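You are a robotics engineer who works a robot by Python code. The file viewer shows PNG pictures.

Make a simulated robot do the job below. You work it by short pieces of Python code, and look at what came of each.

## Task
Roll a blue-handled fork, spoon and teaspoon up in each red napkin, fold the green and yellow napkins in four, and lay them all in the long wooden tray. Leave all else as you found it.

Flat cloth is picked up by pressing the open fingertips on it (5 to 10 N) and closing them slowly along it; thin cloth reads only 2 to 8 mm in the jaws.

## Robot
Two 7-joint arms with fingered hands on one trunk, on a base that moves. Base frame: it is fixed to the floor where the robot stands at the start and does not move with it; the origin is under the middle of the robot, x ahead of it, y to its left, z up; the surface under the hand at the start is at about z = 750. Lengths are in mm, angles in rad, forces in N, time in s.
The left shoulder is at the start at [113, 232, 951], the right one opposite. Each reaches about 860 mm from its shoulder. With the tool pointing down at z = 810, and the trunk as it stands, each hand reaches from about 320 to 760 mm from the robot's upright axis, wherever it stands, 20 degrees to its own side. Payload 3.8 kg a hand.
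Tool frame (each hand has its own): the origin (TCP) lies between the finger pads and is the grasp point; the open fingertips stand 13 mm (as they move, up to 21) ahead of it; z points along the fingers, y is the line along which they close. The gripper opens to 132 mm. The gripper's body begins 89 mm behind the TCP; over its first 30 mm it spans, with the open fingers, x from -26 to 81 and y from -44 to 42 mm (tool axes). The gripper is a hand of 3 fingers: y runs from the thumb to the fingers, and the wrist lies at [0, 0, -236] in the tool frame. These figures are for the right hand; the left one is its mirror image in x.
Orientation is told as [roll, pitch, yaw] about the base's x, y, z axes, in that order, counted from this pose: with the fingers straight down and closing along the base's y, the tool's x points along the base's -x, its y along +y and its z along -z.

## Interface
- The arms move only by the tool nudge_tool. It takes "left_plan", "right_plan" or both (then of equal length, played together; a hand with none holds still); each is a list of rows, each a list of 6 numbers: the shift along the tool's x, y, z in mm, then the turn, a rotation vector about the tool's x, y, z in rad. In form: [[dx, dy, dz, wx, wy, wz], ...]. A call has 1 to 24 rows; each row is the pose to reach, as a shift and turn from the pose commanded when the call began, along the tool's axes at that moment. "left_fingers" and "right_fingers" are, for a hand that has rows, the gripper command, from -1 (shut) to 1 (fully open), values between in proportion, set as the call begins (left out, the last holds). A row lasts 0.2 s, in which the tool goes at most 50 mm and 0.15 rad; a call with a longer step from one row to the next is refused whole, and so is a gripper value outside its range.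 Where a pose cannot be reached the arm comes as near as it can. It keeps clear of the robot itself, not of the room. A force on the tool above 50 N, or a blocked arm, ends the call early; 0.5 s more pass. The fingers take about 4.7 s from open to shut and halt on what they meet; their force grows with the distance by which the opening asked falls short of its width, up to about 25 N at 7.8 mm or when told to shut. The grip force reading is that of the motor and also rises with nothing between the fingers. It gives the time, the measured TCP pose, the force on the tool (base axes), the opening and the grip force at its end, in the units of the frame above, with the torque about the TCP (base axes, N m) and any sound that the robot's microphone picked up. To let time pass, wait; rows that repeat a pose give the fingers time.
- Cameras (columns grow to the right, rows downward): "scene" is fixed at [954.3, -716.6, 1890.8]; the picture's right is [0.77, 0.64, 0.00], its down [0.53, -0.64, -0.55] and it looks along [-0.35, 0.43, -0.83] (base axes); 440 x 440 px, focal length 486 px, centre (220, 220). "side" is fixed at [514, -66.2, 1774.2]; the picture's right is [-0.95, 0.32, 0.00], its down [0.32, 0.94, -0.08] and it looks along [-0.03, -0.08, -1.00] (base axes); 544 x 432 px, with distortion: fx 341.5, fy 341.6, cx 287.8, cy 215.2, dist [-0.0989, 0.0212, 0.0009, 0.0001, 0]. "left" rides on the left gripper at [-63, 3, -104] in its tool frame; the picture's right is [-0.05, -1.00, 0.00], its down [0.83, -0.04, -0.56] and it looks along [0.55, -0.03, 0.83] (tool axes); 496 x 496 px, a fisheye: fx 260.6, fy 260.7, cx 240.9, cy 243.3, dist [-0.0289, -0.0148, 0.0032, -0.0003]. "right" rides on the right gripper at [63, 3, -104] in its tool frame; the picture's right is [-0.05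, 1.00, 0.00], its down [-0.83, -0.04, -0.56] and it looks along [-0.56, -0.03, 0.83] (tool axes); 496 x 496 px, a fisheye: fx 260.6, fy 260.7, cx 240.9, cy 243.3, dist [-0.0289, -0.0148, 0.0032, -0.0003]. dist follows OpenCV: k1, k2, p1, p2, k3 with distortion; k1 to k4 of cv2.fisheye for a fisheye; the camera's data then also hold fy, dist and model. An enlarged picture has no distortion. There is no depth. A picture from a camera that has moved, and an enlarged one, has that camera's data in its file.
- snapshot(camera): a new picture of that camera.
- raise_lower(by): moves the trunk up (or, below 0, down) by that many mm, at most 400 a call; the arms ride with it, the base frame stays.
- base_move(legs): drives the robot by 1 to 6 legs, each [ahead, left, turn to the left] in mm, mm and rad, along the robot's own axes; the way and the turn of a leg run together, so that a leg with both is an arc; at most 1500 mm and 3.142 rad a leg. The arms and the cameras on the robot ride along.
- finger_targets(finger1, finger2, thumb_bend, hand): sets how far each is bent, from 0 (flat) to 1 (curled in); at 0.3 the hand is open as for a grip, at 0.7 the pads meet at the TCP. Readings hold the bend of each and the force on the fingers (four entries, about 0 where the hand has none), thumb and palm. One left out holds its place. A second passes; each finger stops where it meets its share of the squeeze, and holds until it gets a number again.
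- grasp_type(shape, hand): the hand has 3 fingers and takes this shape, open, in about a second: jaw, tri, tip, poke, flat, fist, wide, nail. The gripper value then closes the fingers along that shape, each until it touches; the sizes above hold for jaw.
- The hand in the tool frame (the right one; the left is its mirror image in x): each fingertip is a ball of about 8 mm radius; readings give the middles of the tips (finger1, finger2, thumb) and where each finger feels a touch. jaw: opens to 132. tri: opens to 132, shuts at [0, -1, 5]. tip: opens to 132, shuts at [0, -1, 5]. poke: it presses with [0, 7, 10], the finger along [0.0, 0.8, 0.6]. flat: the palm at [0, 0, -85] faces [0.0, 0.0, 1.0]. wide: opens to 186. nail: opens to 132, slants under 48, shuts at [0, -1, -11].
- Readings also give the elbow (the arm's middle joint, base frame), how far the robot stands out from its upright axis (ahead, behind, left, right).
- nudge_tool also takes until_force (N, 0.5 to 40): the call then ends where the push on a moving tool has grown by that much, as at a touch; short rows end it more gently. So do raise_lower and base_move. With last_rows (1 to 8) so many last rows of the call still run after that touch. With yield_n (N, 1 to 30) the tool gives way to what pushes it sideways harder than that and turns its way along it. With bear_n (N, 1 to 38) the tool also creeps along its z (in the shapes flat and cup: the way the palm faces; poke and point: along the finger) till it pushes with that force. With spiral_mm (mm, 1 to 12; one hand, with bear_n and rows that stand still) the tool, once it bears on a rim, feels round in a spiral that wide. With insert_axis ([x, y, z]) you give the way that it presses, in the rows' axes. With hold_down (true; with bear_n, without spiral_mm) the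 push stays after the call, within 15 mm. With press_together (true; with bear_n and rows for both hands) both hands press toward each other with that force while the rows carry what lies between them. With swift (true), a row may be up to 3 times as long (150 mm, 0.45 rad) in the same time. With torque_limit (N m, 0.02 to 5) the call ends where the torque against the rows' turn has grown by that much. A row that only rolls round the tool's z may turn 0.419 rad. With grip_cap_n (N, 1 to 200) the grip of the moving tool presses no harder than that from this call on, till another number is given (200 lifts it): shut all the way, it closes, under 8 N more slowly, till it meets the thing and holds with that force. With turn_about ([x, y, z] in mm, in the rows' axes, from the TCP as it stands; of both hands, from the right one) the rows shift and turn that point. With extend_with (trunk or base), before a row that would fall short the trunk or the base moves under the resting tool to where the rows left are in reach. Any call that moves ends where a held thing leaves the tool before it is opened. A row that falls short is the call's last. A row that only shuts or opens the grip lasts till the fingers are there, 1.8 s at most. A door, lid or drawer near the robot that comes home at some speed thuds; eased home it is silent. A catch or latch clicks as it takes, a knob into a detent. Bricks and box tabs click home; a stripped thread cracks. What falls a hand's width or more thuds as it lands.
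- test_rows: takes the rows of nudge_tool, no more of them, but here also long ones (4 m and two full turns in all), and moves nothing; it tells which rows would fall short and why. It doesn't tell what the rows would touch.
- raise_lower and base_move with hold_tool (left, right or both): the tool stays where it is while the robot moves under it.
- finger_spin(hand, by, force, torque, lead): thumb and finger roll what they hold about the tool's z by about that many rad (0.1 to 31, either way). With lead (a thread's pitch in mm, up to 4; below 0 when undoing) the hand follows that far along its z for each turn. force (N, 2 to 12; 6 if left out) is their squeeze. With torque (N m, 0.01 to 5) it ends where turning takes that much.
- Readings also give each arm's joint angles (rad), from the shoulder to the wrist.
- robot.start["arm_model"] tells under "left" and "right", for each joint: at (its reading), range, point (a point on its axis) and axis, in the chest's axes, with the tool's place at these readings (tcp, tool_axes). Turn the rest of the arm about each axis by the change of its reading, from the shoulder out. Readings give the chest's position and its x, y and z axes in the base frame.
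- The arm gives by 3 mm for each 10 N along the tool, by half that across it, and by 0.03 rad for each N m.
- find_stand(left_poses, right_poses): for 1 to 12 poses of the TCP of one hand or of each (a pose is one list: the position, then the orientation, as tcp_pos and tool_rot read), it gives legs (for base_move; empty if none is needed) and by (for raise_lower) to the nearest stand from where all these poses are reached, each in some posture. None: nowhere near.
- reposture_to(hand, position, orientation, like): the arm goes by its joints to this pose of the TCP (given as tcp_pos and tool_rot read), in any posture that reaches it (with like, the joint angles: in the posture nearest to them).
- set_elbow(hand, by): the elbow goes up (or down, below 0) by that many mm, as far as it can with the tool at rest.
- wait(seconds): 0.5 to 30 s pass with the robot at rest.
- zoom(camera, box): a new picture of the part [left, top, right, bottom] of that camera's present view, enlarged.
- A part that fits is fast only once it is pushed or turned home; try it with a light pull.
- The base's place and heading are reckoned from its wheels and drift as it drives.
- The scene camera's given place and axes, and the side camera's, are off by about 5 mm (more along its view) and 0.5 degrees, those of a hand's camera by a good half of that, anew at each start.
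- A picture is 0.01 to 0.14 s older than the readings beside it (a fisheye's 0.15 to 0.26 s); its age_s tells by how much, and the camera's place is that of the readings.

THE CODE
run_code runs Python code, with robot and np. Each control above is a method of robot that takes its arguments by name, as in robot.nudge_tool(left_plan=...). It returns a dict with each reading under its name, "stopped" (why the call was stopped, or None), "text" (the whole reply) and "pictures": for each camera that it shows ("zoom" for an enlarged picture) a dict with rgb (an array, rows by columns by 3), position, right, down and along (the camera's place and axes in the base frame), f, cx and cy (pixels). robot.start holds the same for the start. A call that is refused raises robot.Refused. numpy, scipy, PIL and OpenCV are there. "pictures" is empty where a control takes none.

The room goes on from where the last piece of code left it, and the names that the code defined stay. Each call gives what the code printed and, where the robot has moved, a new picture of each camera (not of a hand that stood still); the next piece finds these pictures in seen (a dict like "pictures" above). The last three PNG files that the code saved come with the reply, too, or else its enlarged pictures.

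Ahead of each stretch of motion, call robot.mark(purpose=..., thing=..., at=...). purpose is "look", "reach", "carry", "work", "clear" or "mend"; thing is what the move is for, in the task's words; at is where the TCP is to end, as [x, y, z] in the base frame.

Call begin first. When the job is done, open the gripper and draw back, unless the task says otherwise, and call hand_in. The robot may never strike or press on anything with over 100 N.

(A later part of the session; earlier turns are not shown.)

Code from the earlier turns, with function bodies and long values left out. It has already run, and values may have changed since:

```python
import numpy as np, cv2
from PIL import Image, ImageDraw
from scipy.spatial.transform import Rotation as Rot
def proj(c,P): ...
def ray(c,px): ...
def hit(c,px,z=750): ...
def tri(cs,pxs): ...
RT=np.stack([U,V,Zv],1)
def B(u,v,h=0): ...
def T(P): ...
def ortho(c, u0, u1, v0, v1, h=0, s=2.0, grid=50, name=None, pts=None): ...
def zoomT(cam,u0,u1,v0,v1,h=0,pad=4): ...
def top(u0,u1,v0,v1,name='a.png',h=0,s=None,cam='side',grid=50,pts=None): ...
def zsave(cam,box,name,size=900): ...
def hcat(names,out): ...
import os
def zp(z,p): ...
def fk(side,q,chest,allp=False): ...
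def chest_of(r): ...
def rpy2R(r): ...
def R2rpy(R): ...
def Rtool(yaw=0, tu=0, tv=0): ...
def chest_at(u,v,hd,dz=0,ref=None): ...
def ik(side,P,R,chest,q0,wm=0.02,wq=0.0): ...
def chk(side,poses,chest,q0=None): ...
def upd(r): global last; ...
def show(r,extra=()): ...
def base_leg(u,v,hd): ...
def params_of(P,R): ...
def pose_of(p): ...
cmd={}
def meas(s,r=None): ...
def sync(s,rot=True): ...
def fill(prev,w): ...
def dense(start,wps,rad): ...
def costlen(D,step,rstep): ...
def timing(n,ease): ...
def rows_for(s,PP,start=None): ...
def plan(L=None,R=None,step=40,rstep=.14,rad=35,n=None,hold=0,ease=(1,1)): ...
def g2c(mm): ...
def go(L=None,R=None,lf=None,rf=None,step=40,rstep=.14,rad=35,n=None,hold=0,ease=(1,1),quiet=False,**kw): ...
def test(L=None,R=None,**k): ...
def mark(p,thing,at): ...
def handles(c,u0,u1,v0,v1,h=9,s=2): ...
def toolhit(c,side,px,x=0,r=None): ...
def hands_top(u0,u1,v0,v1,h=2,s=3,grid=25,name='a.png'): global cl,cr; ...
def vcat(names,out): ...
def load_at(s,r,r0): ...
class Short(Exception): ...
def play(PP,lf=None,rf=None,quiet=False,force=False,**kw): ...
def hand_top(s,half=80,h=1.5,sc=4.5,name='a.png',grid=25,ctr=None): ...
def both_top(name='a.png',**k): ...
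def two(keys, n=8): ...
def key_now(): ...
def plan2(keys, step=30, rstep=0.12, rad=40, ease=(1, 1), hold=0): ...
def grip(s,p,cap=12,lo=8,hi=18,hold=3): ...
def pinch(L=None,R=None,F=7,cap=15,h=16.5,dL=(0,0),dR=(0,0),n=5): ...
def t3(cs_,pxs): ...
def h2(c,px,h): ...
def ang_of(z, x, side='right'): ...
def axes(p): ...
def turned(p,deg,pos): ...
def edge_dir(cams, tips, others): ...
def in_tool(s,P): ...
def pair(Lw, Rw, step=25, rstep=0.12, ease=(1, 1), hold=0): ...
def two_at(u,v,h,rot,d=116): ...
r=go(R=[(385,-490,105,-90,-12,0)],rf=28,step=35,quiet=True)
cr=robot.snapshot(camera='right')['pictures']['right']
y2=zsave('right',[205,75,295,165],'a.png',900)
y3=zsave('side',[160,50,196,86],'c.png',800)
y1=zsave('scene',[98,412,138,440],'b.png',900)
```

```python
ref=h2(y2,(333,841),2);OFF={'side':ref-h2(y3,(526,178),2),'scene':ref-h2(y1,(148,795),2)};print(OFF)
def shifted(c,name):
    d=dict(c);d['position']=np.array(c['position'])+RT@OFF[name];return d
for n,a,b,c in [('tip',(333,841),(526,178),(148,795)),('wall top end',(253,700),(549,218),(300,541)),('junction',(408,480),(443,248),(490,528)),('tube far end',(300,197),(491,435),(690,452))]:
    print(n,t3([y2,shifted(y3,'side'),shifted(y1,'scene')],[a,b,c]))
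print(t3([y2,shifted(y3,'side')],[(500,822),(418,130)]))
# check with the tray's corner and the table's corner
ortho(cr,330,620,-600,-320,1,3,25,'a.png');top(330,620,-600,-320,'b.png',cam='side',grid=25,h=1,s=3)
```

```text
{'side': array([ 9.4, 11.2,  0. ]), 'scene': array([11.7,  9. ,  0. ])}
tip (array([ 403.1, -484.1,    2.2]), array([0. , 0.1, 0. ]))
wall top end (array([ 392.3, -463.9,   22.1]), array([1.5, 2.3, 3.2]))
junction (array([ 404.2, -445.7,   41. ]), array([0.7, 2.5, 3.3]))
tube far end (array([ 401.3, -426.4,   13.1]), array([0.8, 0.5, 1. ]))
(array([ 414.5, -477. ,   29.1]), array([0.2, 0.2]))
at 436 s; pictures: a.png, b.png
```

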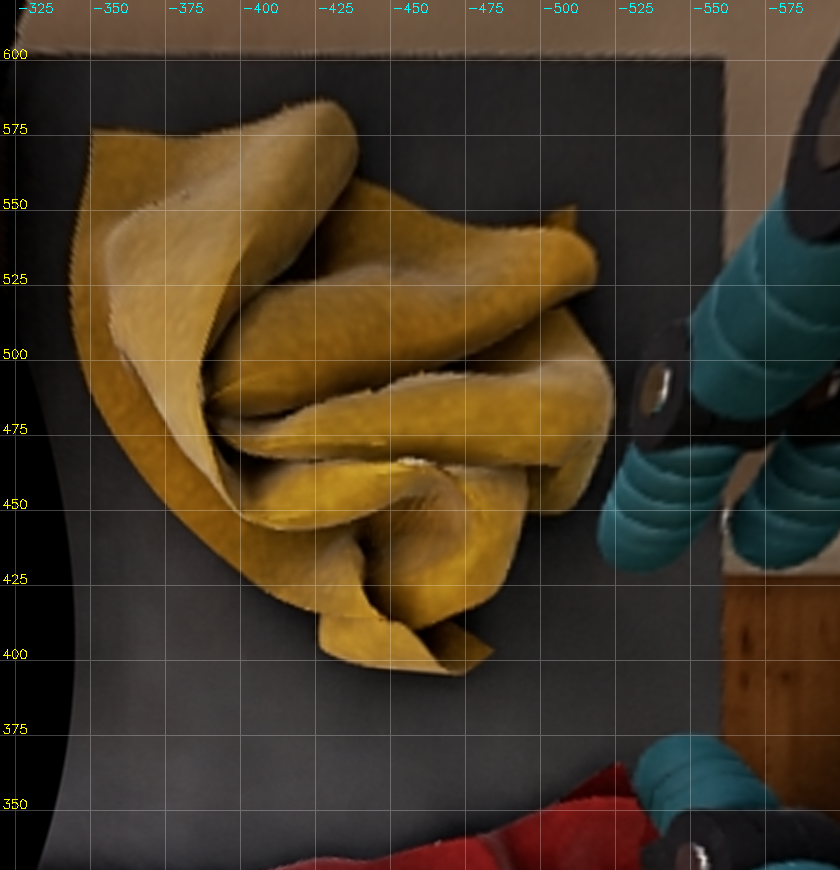

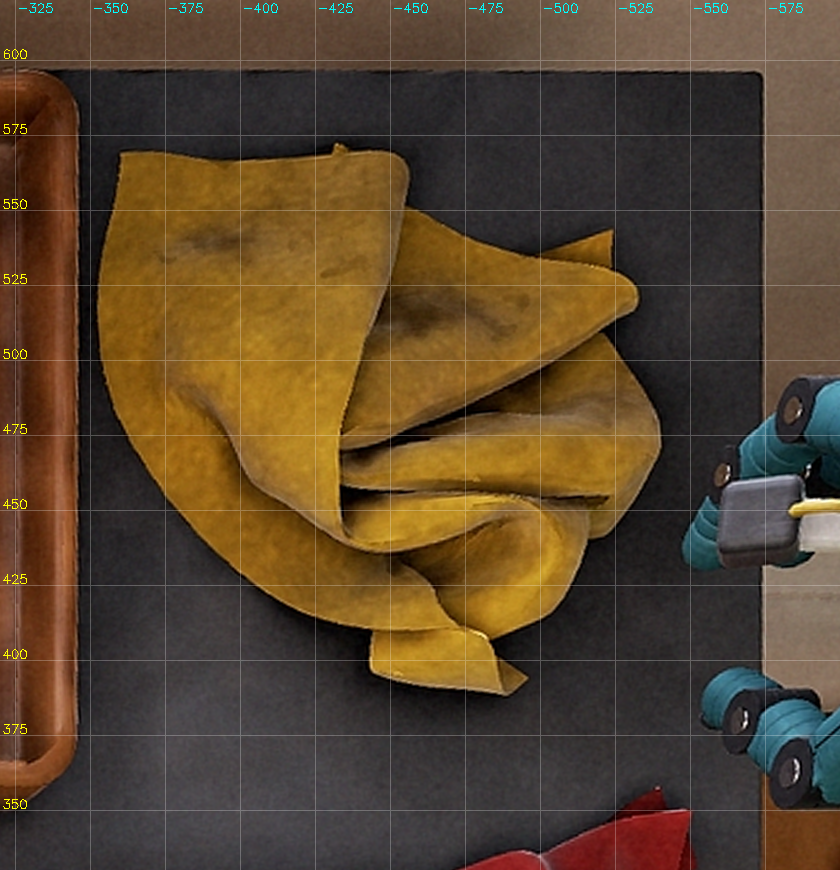

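```python
mark('reach','corner of the yellow napkin',(394,-468,15))
r=go(R=[(386,-478,85,0,-4,0),(386,-470,62,90,0,0),(386,-470,48,90,0,0)],rf=17,step=25,rstep=.148,rad=10,quiet=True)
print(meas('right'))
y4=zsave('right',[160,110,330,280],'a.png',900)
c=hand_top('right',half=50,h=2,sc=8,name='b.png',grid=10)
```

```text
[ 386.  -470.8   49.1   89.9   -0.1    0. ]
at 441 s; pictures: scene, right, side, a.png, b.png
```

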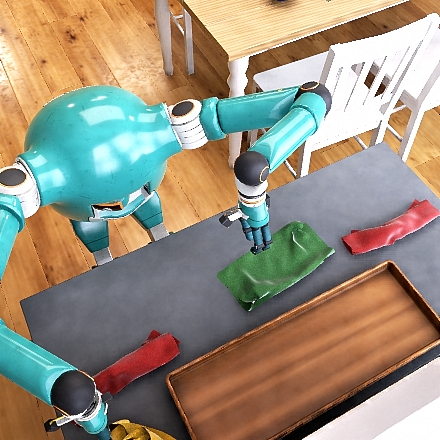

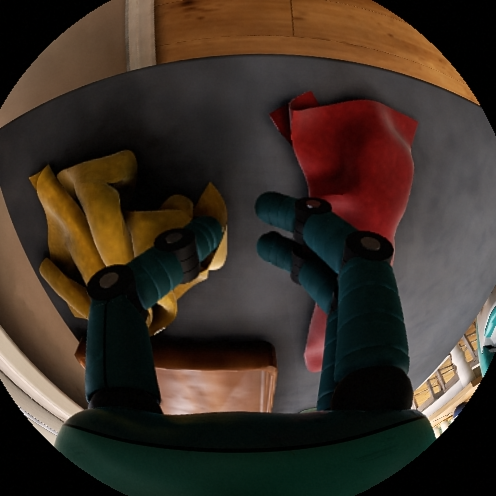

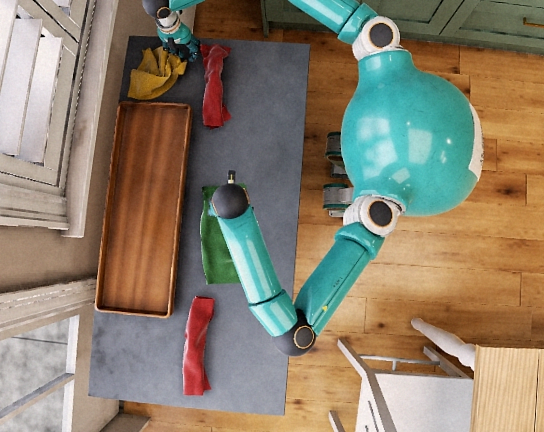

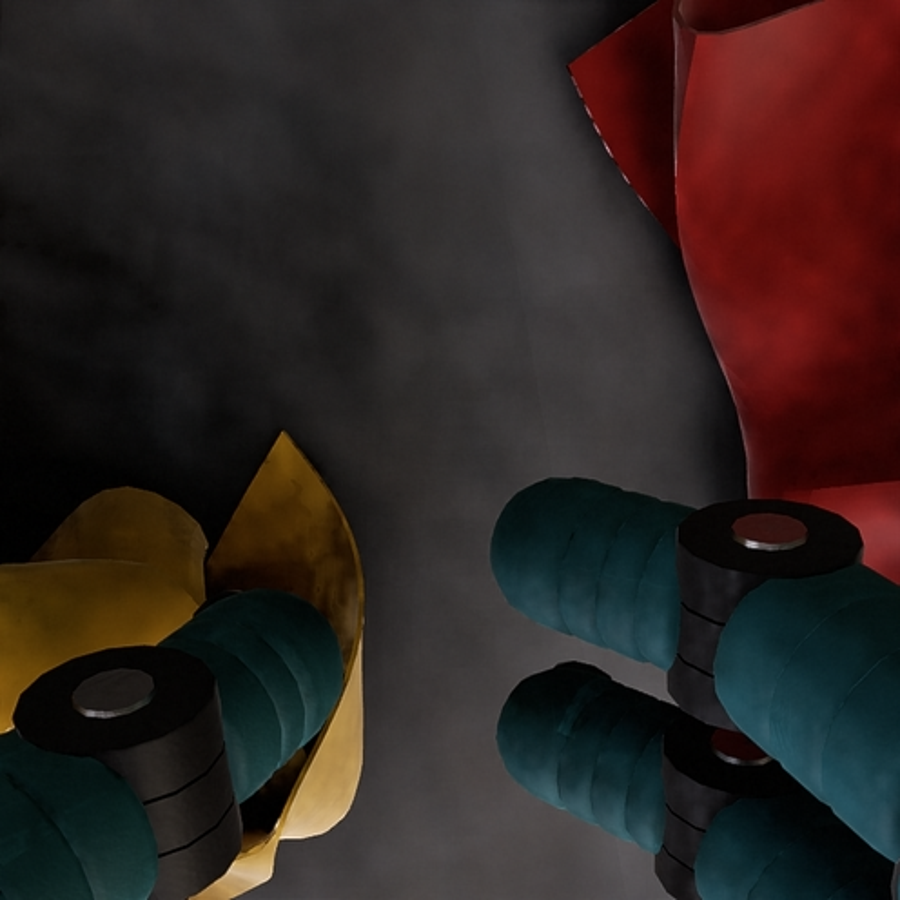

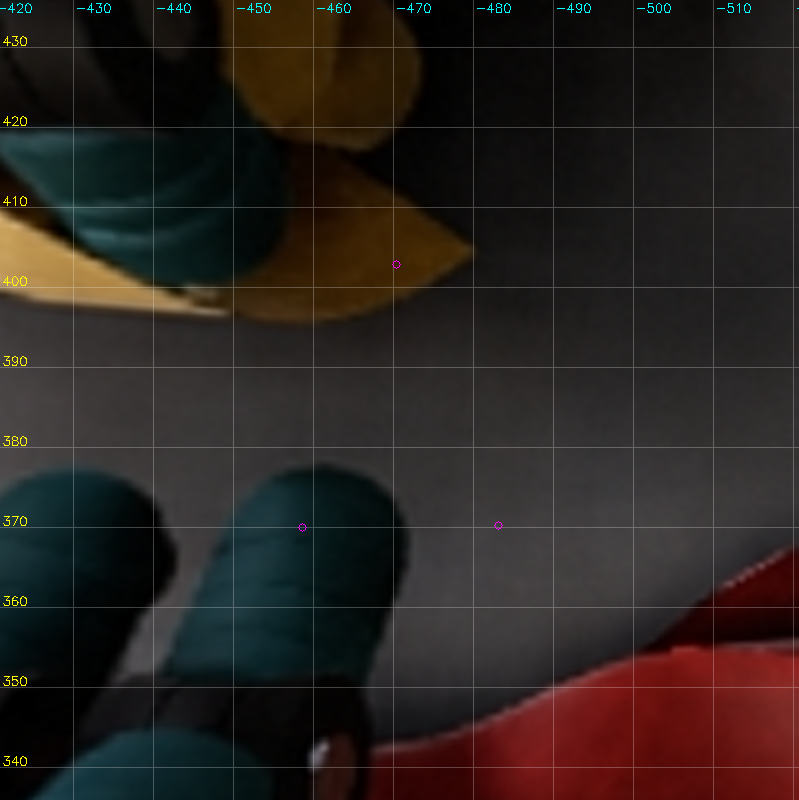

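```python
r=go(R=[(389,-468,32,90,0,0),(389.5,-463,15,90,0,0)],step=11,rad=8,quiet=True)
print(meas('right'),r['right_wrist_force'])
y4=zsave('right',[180,140,310,270],'a.png',800)
r=go(R=[(396,-463,15,90,0,0)],rf=0,n=3,hold=6,grip_cap_n=18,quiet=True)
print(meas('right'),r['right_opening'],r['right_grasp_force'],r['right_fingertips'],r['right_wrist_force'])
y4=zsave('right',[180,140,310,270],'b.png',800)
```

```text
[ 389.5 -463.2   15.5   89.8   -0.1    0. ] [0.3, -0.1, -0.7]
[ 395.8 -464.2   15.1   89.8   -0.1    0.1] 0.0 18.4 [[12.3, 1.5, 5.0], [-11.8, 2.2, 6.0], [-0.3, -2.5, 3.4]] [-0.3, 0.0, -0.3]
at 444 s; pictures: scene, right, side, a.png, b.png
```

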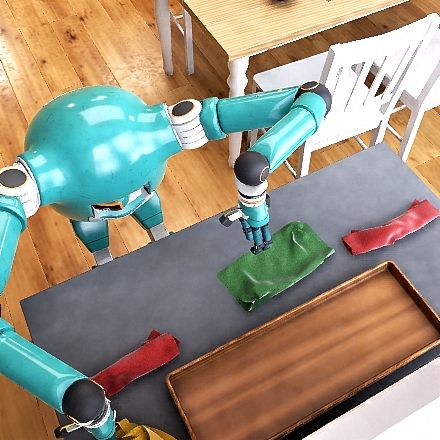

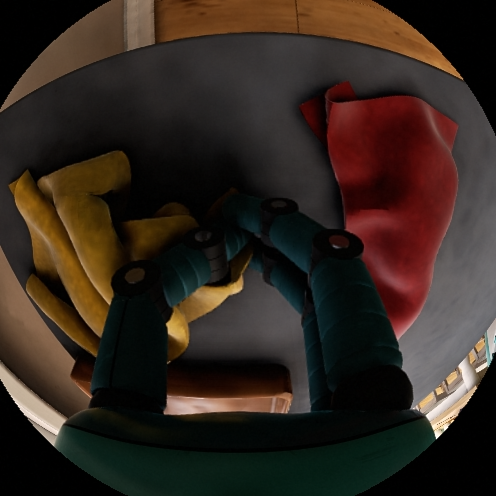

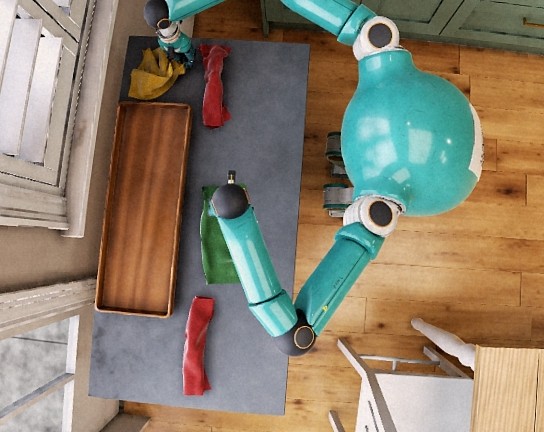

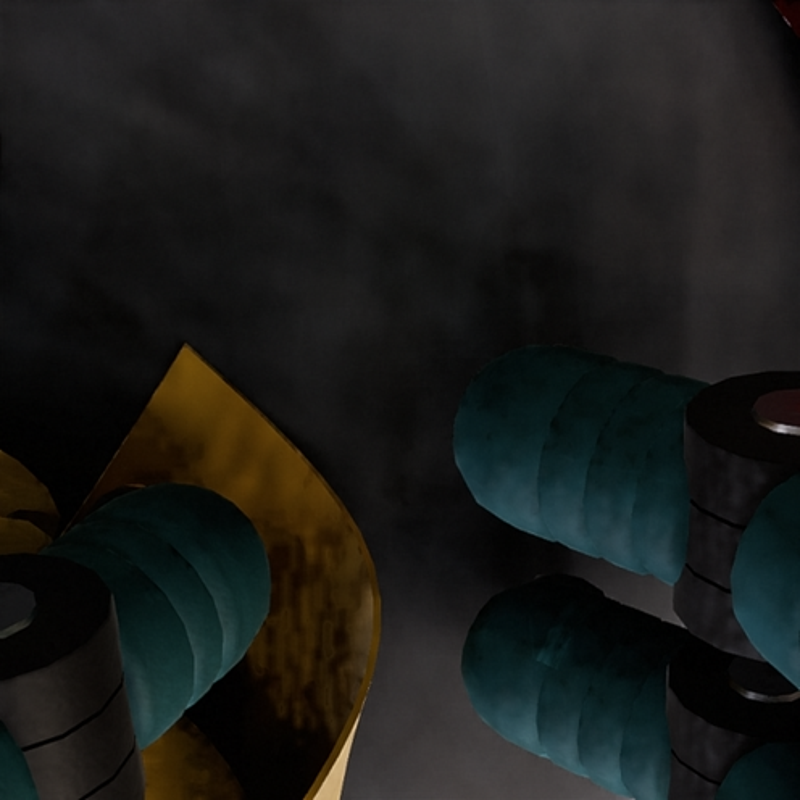

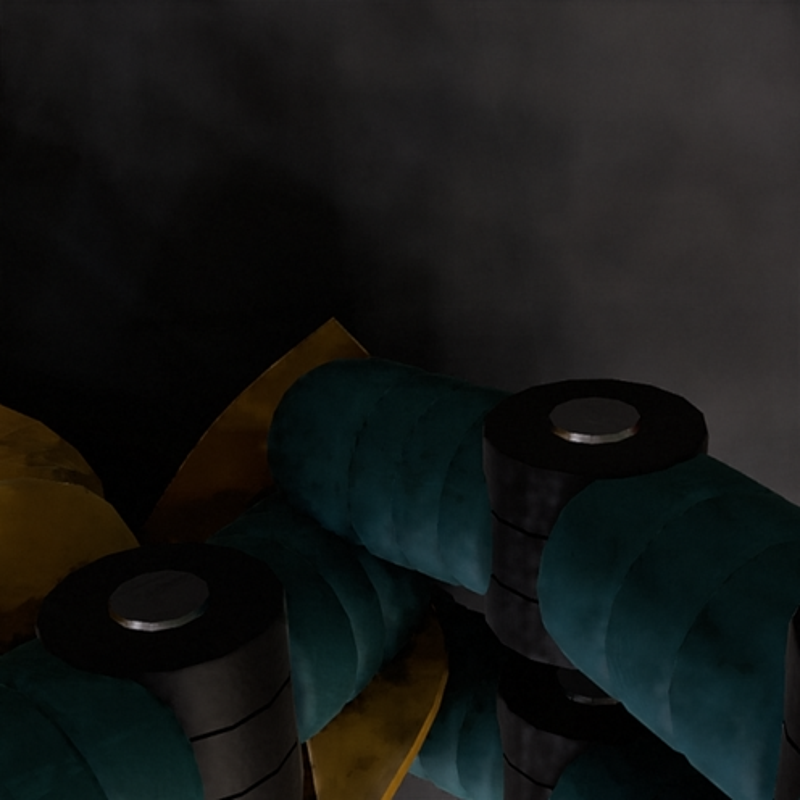

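```python
mark('carry','yellow napkin',(370,-430,440))
r=go(R=[(402,-461,110,90,-5,0)],step=20,ease=(1,0),quiet=True)
print(r['right_grasp_force'],r['right_fingertips'])
assert r['right_grasp_force']>10
P=[(420,-455,260,90,-28,0),(410,-445,390,90,-42,0),(370,-430,440,90,-48,0)]
r=go(R=P,step=32,rad=50,ease=(0,1),quiet=True)
print(meas('right'),r['right_grasp_force'],r['right_joint angles'])
y4=zsave('right',[170,130,330,290],'b.png',800)
```

```text
17.7 [[12.3, 1.5, 5.0], [-11.8, 2.2, 6.0], [-0.3, -2.5, 3.4]]
[ 369.9 -430.7  440.5   90.2  -47.9    0.1] 17.5 [2.829, 1.133, -1.227, 1.278, 1.401, -1.698, -2.431]
at 449 s; pictures: scene, right, side, b.png
```

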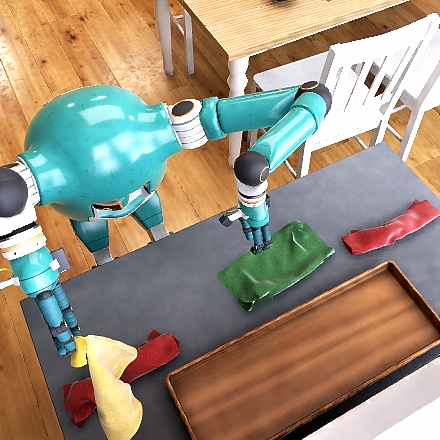

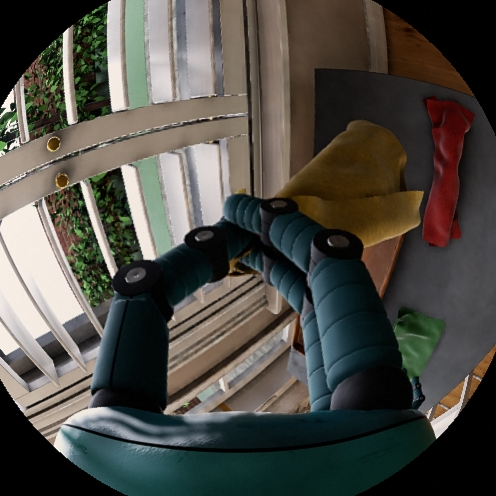

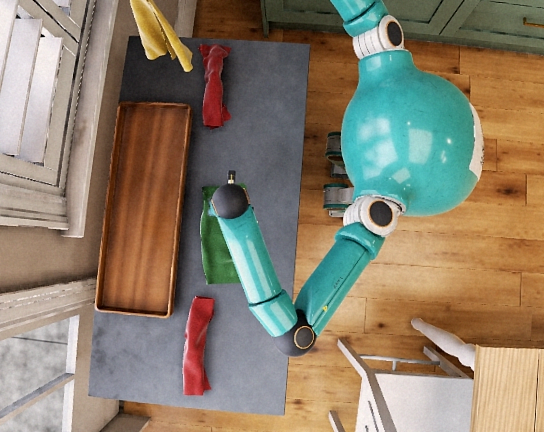

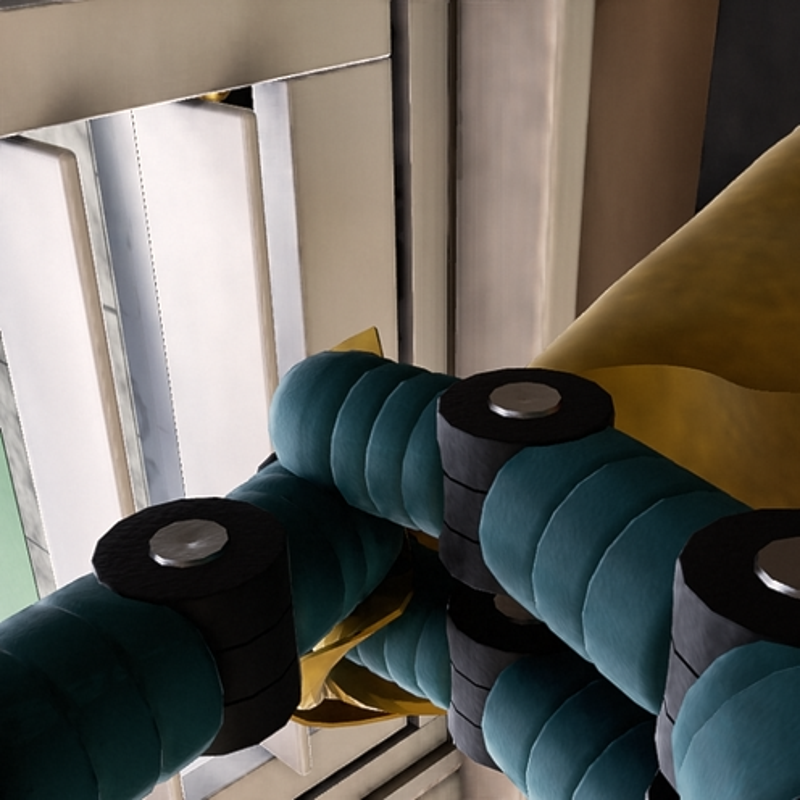

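```python
mark('carry','yellow napkin',(195,-400,410))
r=upd(robot.base_move(legs=[base_leg(-425,-285,0)]));print(r['stopped'])
sync('left');sync('right');print(cmd)
r=go(R=[(190,-400,415,90,-48,0)],step=16,hold=6,quiet=True)
s1=zsave('scene',[40,200,220,380],'a.png',1000)
s2=zsave('side',[170,0,290,120],'b.png',900)
s5=zsave('right',[280,90,460,270],'c.png',800)
```

```text
None
{'left': array([ 46.4, -54.9, 120.1, -90.3,  -9.9,   0.2]), 'right': array([ 227.2, -488.7,  439.7,   89.9,  -48. ,    0.3])}
at 456 s; pictures: scene, right, left, side, a.png, b.png, c.png
```

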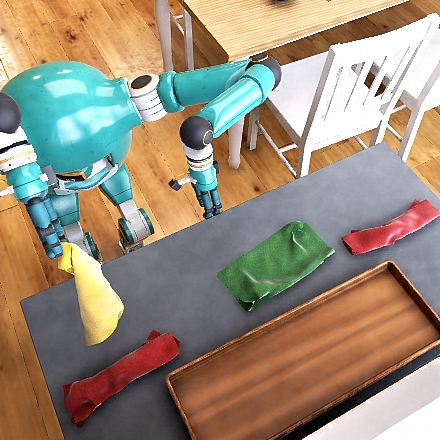

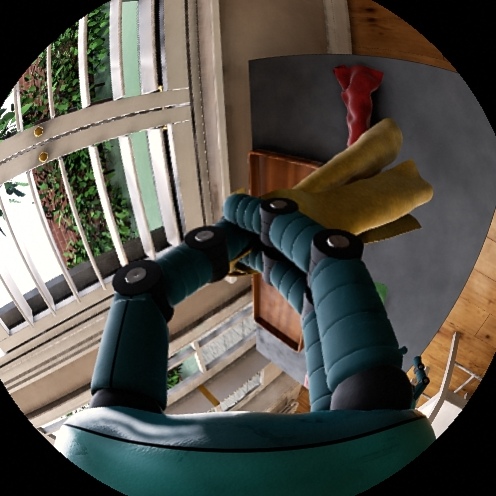

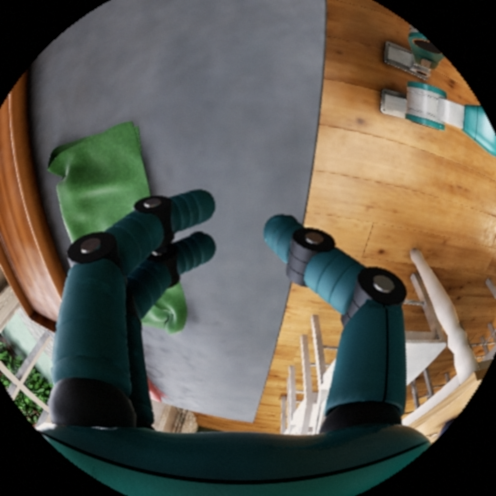

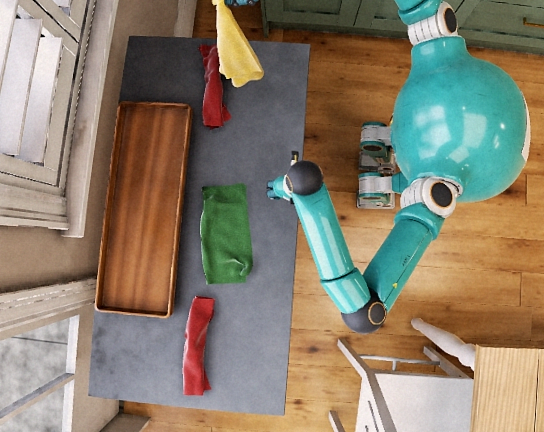

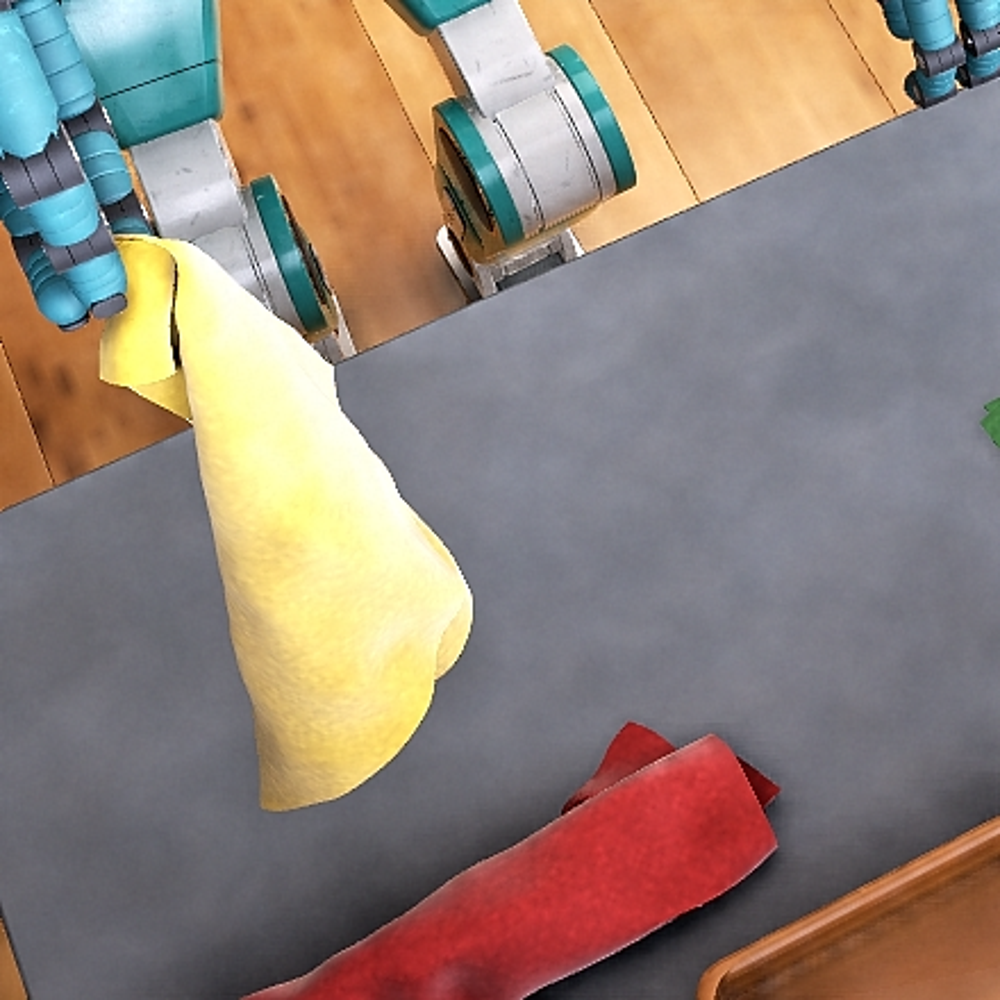

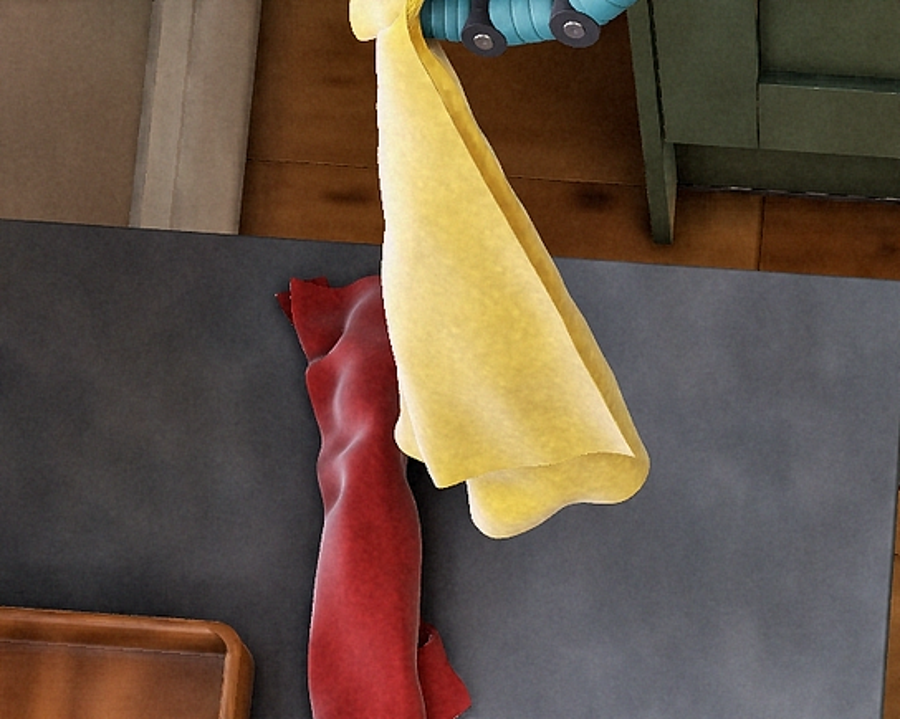

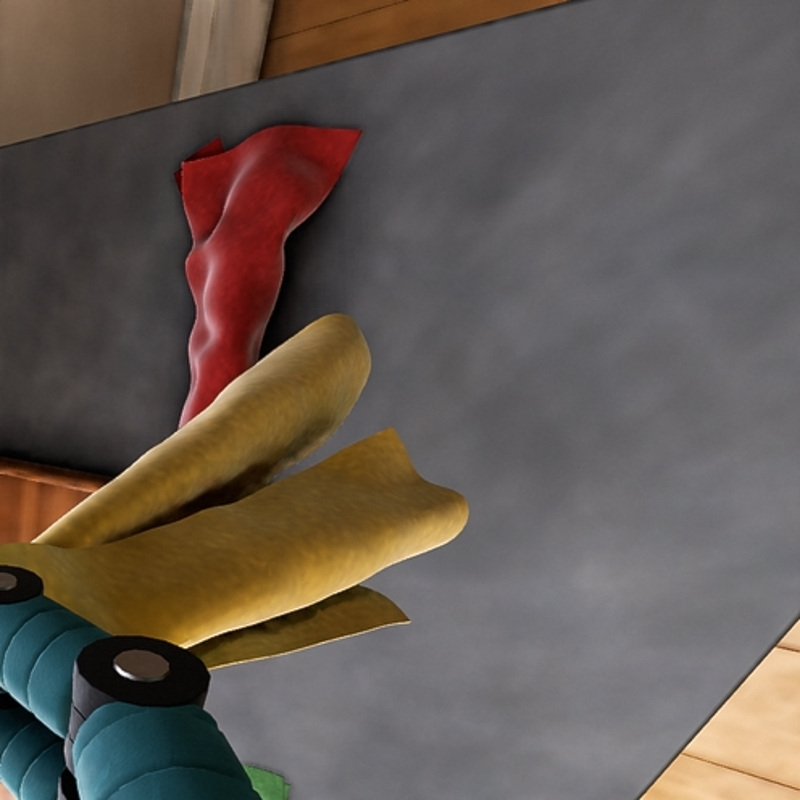

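```python
k1=zsave('left',[110,100,160,150],'t.png',600);k2=zsave('side',[232,172,258,198],'t2.png',600);k3=zsave('scene',[208,260,236,288],'t3.png',600)
im=np.hstack([np.array(Image.open(n))[:600,:600] for n in('t.png','t2.png','t3.png')]);[os.remove(n) for n in('t.png','t2.png','t3.png')];Image.fromarray(im).save('a.png')
s2=zsave('side',[170,0,290,120],'b.png',900)
s5=zsave('right',[280,90,460,270],'c.png',800)
```

```text
Traceback (most recent call last):
  File "code149", line 2, in <module>
    im=np.hstack([np.array(Image.open(n))[:600,:600] for n in('t.png','t2.png','t3.png')]);[os.remove(n) for n in('t.png','t2.png','t3.png')];Image.fromarray(im).save('a.png')
ValueError: all the input array dimensions except for the concatenation axis must match exactly, but along dimension 0, the array at index 0 has size 600 and the array at index 1 has size 479
at 457 s; pictures: t.png, t2.png, t3.png
```

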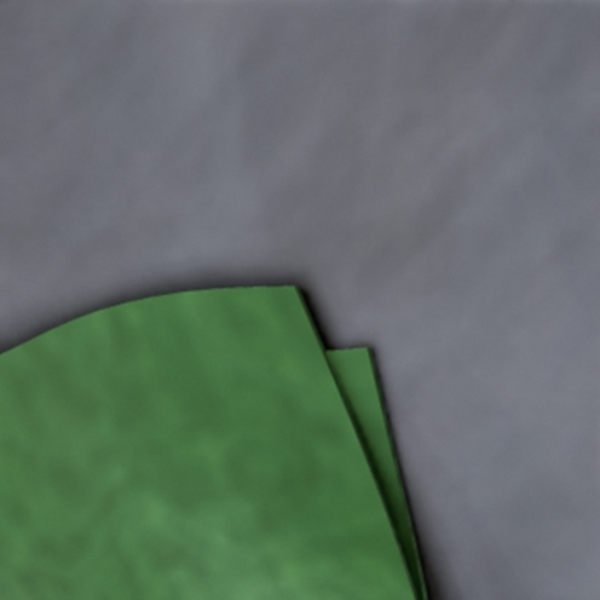

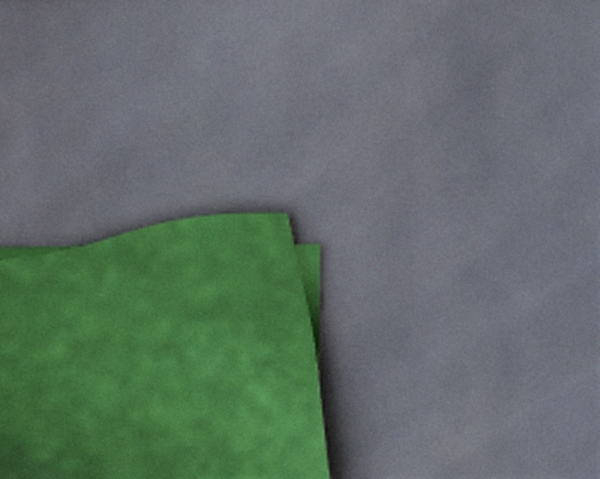

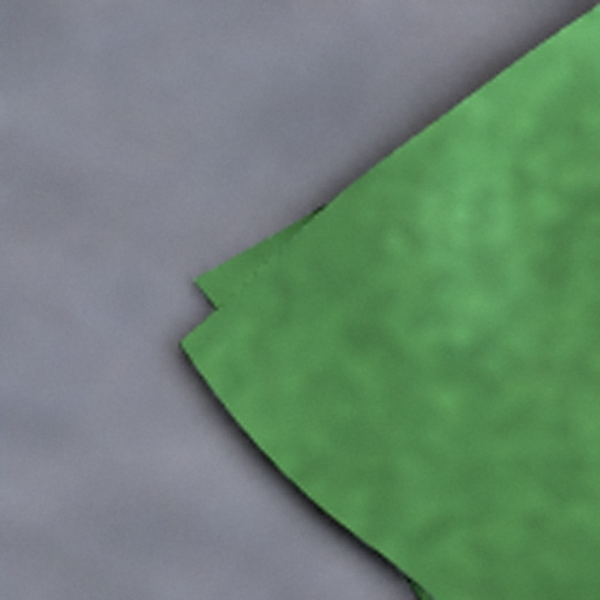

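```python
ref=h2(k1,(370,348),2);OFF={'side':ref-h2(k2,(320,244),2),'scene':ref-h2(k3,(194,282),2)};print(ref,OFF)
s1=shifted(zsave('scene',[40,225,160,355],'a.png',900),'scene')
s2=shifted(zsave('side',[180,0,290,100],'b.png',900),'side')
s5=zsave('right',[300,100,450,250],'c.png',800)
```

```text
[167.7 -88.7   2. ] {'side': array([6. , 9.1, 0. ]), 'scene': array([11.1,  5. ,  0. ])}
at 457 s; pictures: a.png, b.png, c.png
```

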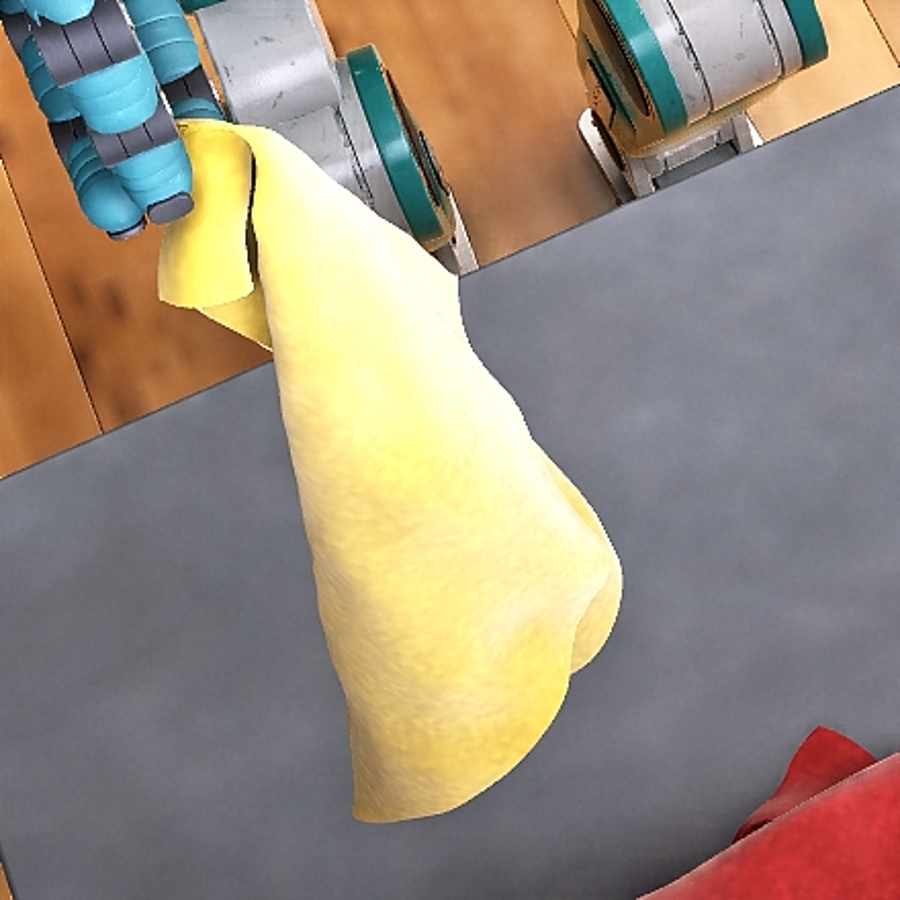

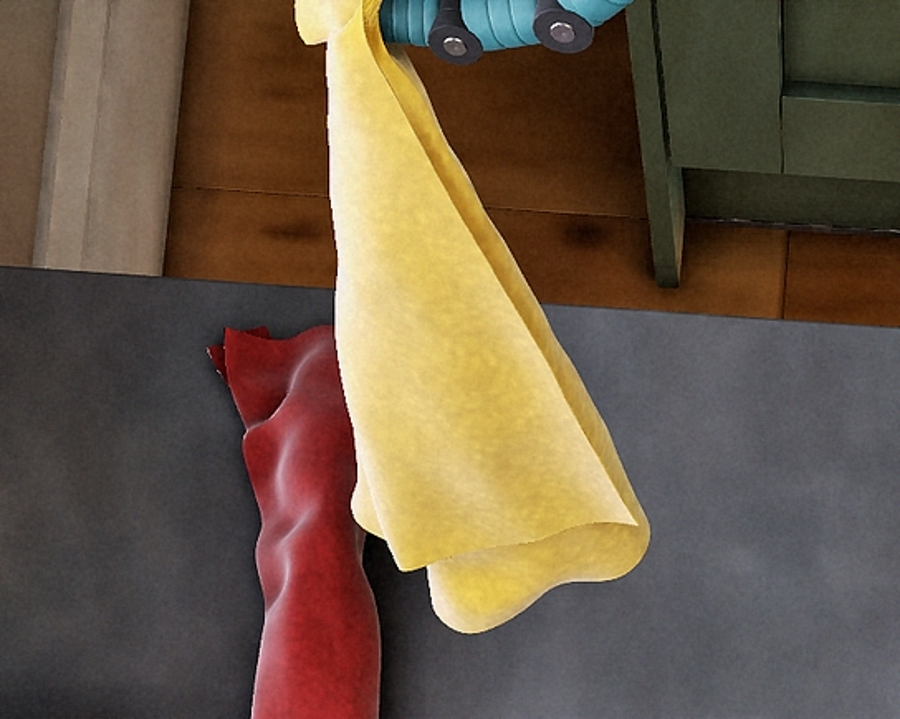

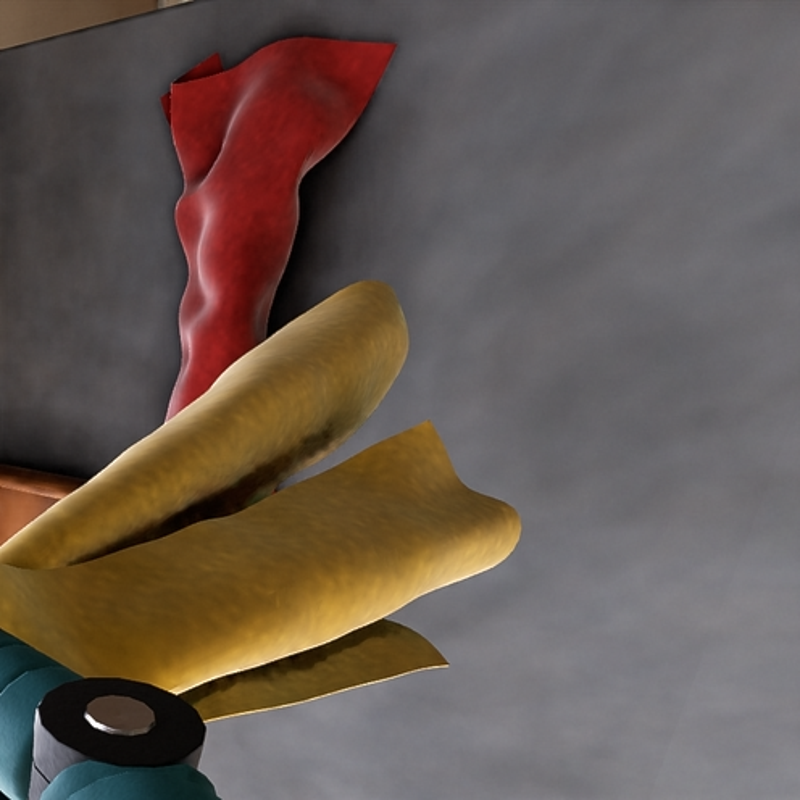

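```python
print(t3([s2,s5],[(638,525),(448,665)]),t3([s1,s2,s5],[(457,274),(638,525),(448,665)]))
print('fold of lower edge',t3([s1,s2],[(612,565),(402,570)]))
print('lobe',t3([s2,s5],[(650,540),(520,525)]),'B corner',[h2(s5,(428,420),h).tolist() for h in(120,150,180)])
print('bottom',t3([s1,s2],[(618,620),(465,632)]))
print(edge_dir([s2,s5],[(638,525),(448,665)],[(560,395),(330,692)]),edge_dir([s2,s5],[(638,525),(448,665)],[(590,523),(390,620)]))
```

```text
(array([ 129.1, -345.1,  215.5]), array([3.4, 3.4])) (array([ 129.4, -347.1,  214.6]), array([3.3, 3.8, 4. ]))
fold of lower edge (array([ 222.6, -343.2,  171.3]), array([0.1, 0. ]))
lobe (array([ 132.1, -371.6,  153.4]), array([4.3, 4.3])) B corner [[178.4, -394.1, 120.0], [172.8, -399.9, 150.0], [167.1, -405.7, 180.0]]
bottom (array([ 209.1, -348.7,  106. ]), array([1.4, 1.4]))
(array([ 0.3, -0.1,  0.9]), array([0. , 0.9, 1.1])) (array([ 0.9, -0.2, -0.5]), array([0. , 0.5, 1.5]))
at 457 s; pictures: none, as the robot has not moved
```

```python
C0=np.array([129.3,-346,215.]);E2=np.array([.3,-.2,.93]);E3=np.array([.9,-.05,-.43])
for deg,pos in((0,(190,-400,415)),(-15,(200,-385,395)),(-25,(205,-385,385))):
    R_=turned(cmd['right'],deg,pos);Rz=Rot.from_euler('z',deg,degrees=True).as_matrix()
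    C=np.array(pos)+Rz@(C0-cmd['right'][:3]);a=ang_of(Rz@(E3+[0,0,-.1]),Rz@E2,'left');z=axes([0,0,0,*a])[:,2]
    print(deg,np.round(R_),C,a)
    test(R=[R_],L=[(*(C-70*z),*a),(*(C+10*z),*a)])
```

```text
0 [ 190. -400.  415.   90.  -48.   -0.] [ 129.3 -346.   215. ] [-12.4 -59.5   2.7]
N 15 every row is in reach
left fingertips at the last pose, as now bent (base frame): [[477.0, -484.0, 971.0], [468.0, -475.0, 950.0], [452.0, -512.0, 955.0]]
right fingertips at the last pose, as now bent (base frame): [[485.0, -575.0, 1161.0], [494.0, -553.0, 1159.0], [490.0, -565.0, 1165.0]]
-15 [ 200. -385.  395.   80.  -47.   11.] [ 155.3 -317.1  195. ] [-20.3 -58.2  15.6]
N 13 every row is in reach
left fingertips at the last pose, as now bent (base frame): [[513.0, -474.0, 951.0], [507.0, -463.0, 930.0], [481.0, -495.0, 935.0]]
right fingertips at the last pose, as now bent (base frame): [[497.0, -565.0, 1141.0], [511.0, -545.0, 1139.0], [505.0, -555.0, 1145.0]]
-25 [ 205. -385.  385.   73.  -45.   18.] [ 172.8 -310.4  185. ] [-26.  -56.3  24. ]
N 13 every row is in reach
left fingertips at the last pose, as now bent (base frame): [[531.0, -479.0, 941.0], [527.0, -467.0, 920.0], [497.0, -494.0, 925.0]]
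right fingertips at the last pose, as now bent (base frame): [[500.0, -565.0, 1131.0], [517.0, -549.0, 1129.0], [509.0, -558.0, 1135.0]]
at 457 s; pictures: scene, side
```

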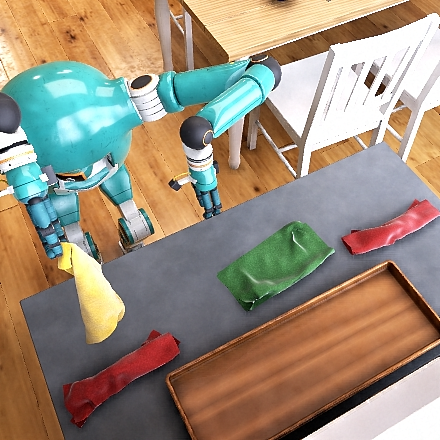

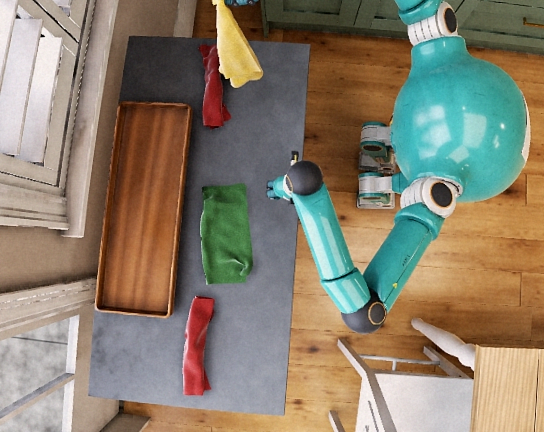

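```python
a=np.array([-14,-59.5,3.]);A=axes([0,0,0,*a]);print(np.round(A,2))
G=C0-20*A[:,0]+11*A[:,2]
mark('reach','second corner of the yellow napkin',G)
r=go(L=[(*(G-65*A[:,2]+[0,60,-10]),a[0]-15,a[1]+8,a[2]),(*(G-65*A[:,2]),*a)],lf=30,step=30,rstep=.13,hold=2,quiet=True)
s3=zsave('left',[150,40,340,230],'a.png',900)
s2=shifted(zsave('side',[200,30,300,120],'b.png',900),'side')
s5=zsave('right',[330,130,460,260],'c.png',800)
```

```text
[[-0.5  0.2  0.9]
 [ 0.2  1.  -0.1]
 [-0.8  0.2 -0.5]]
at 460 s; pictures: scene, left, side, a.png, b.png, c.png
```

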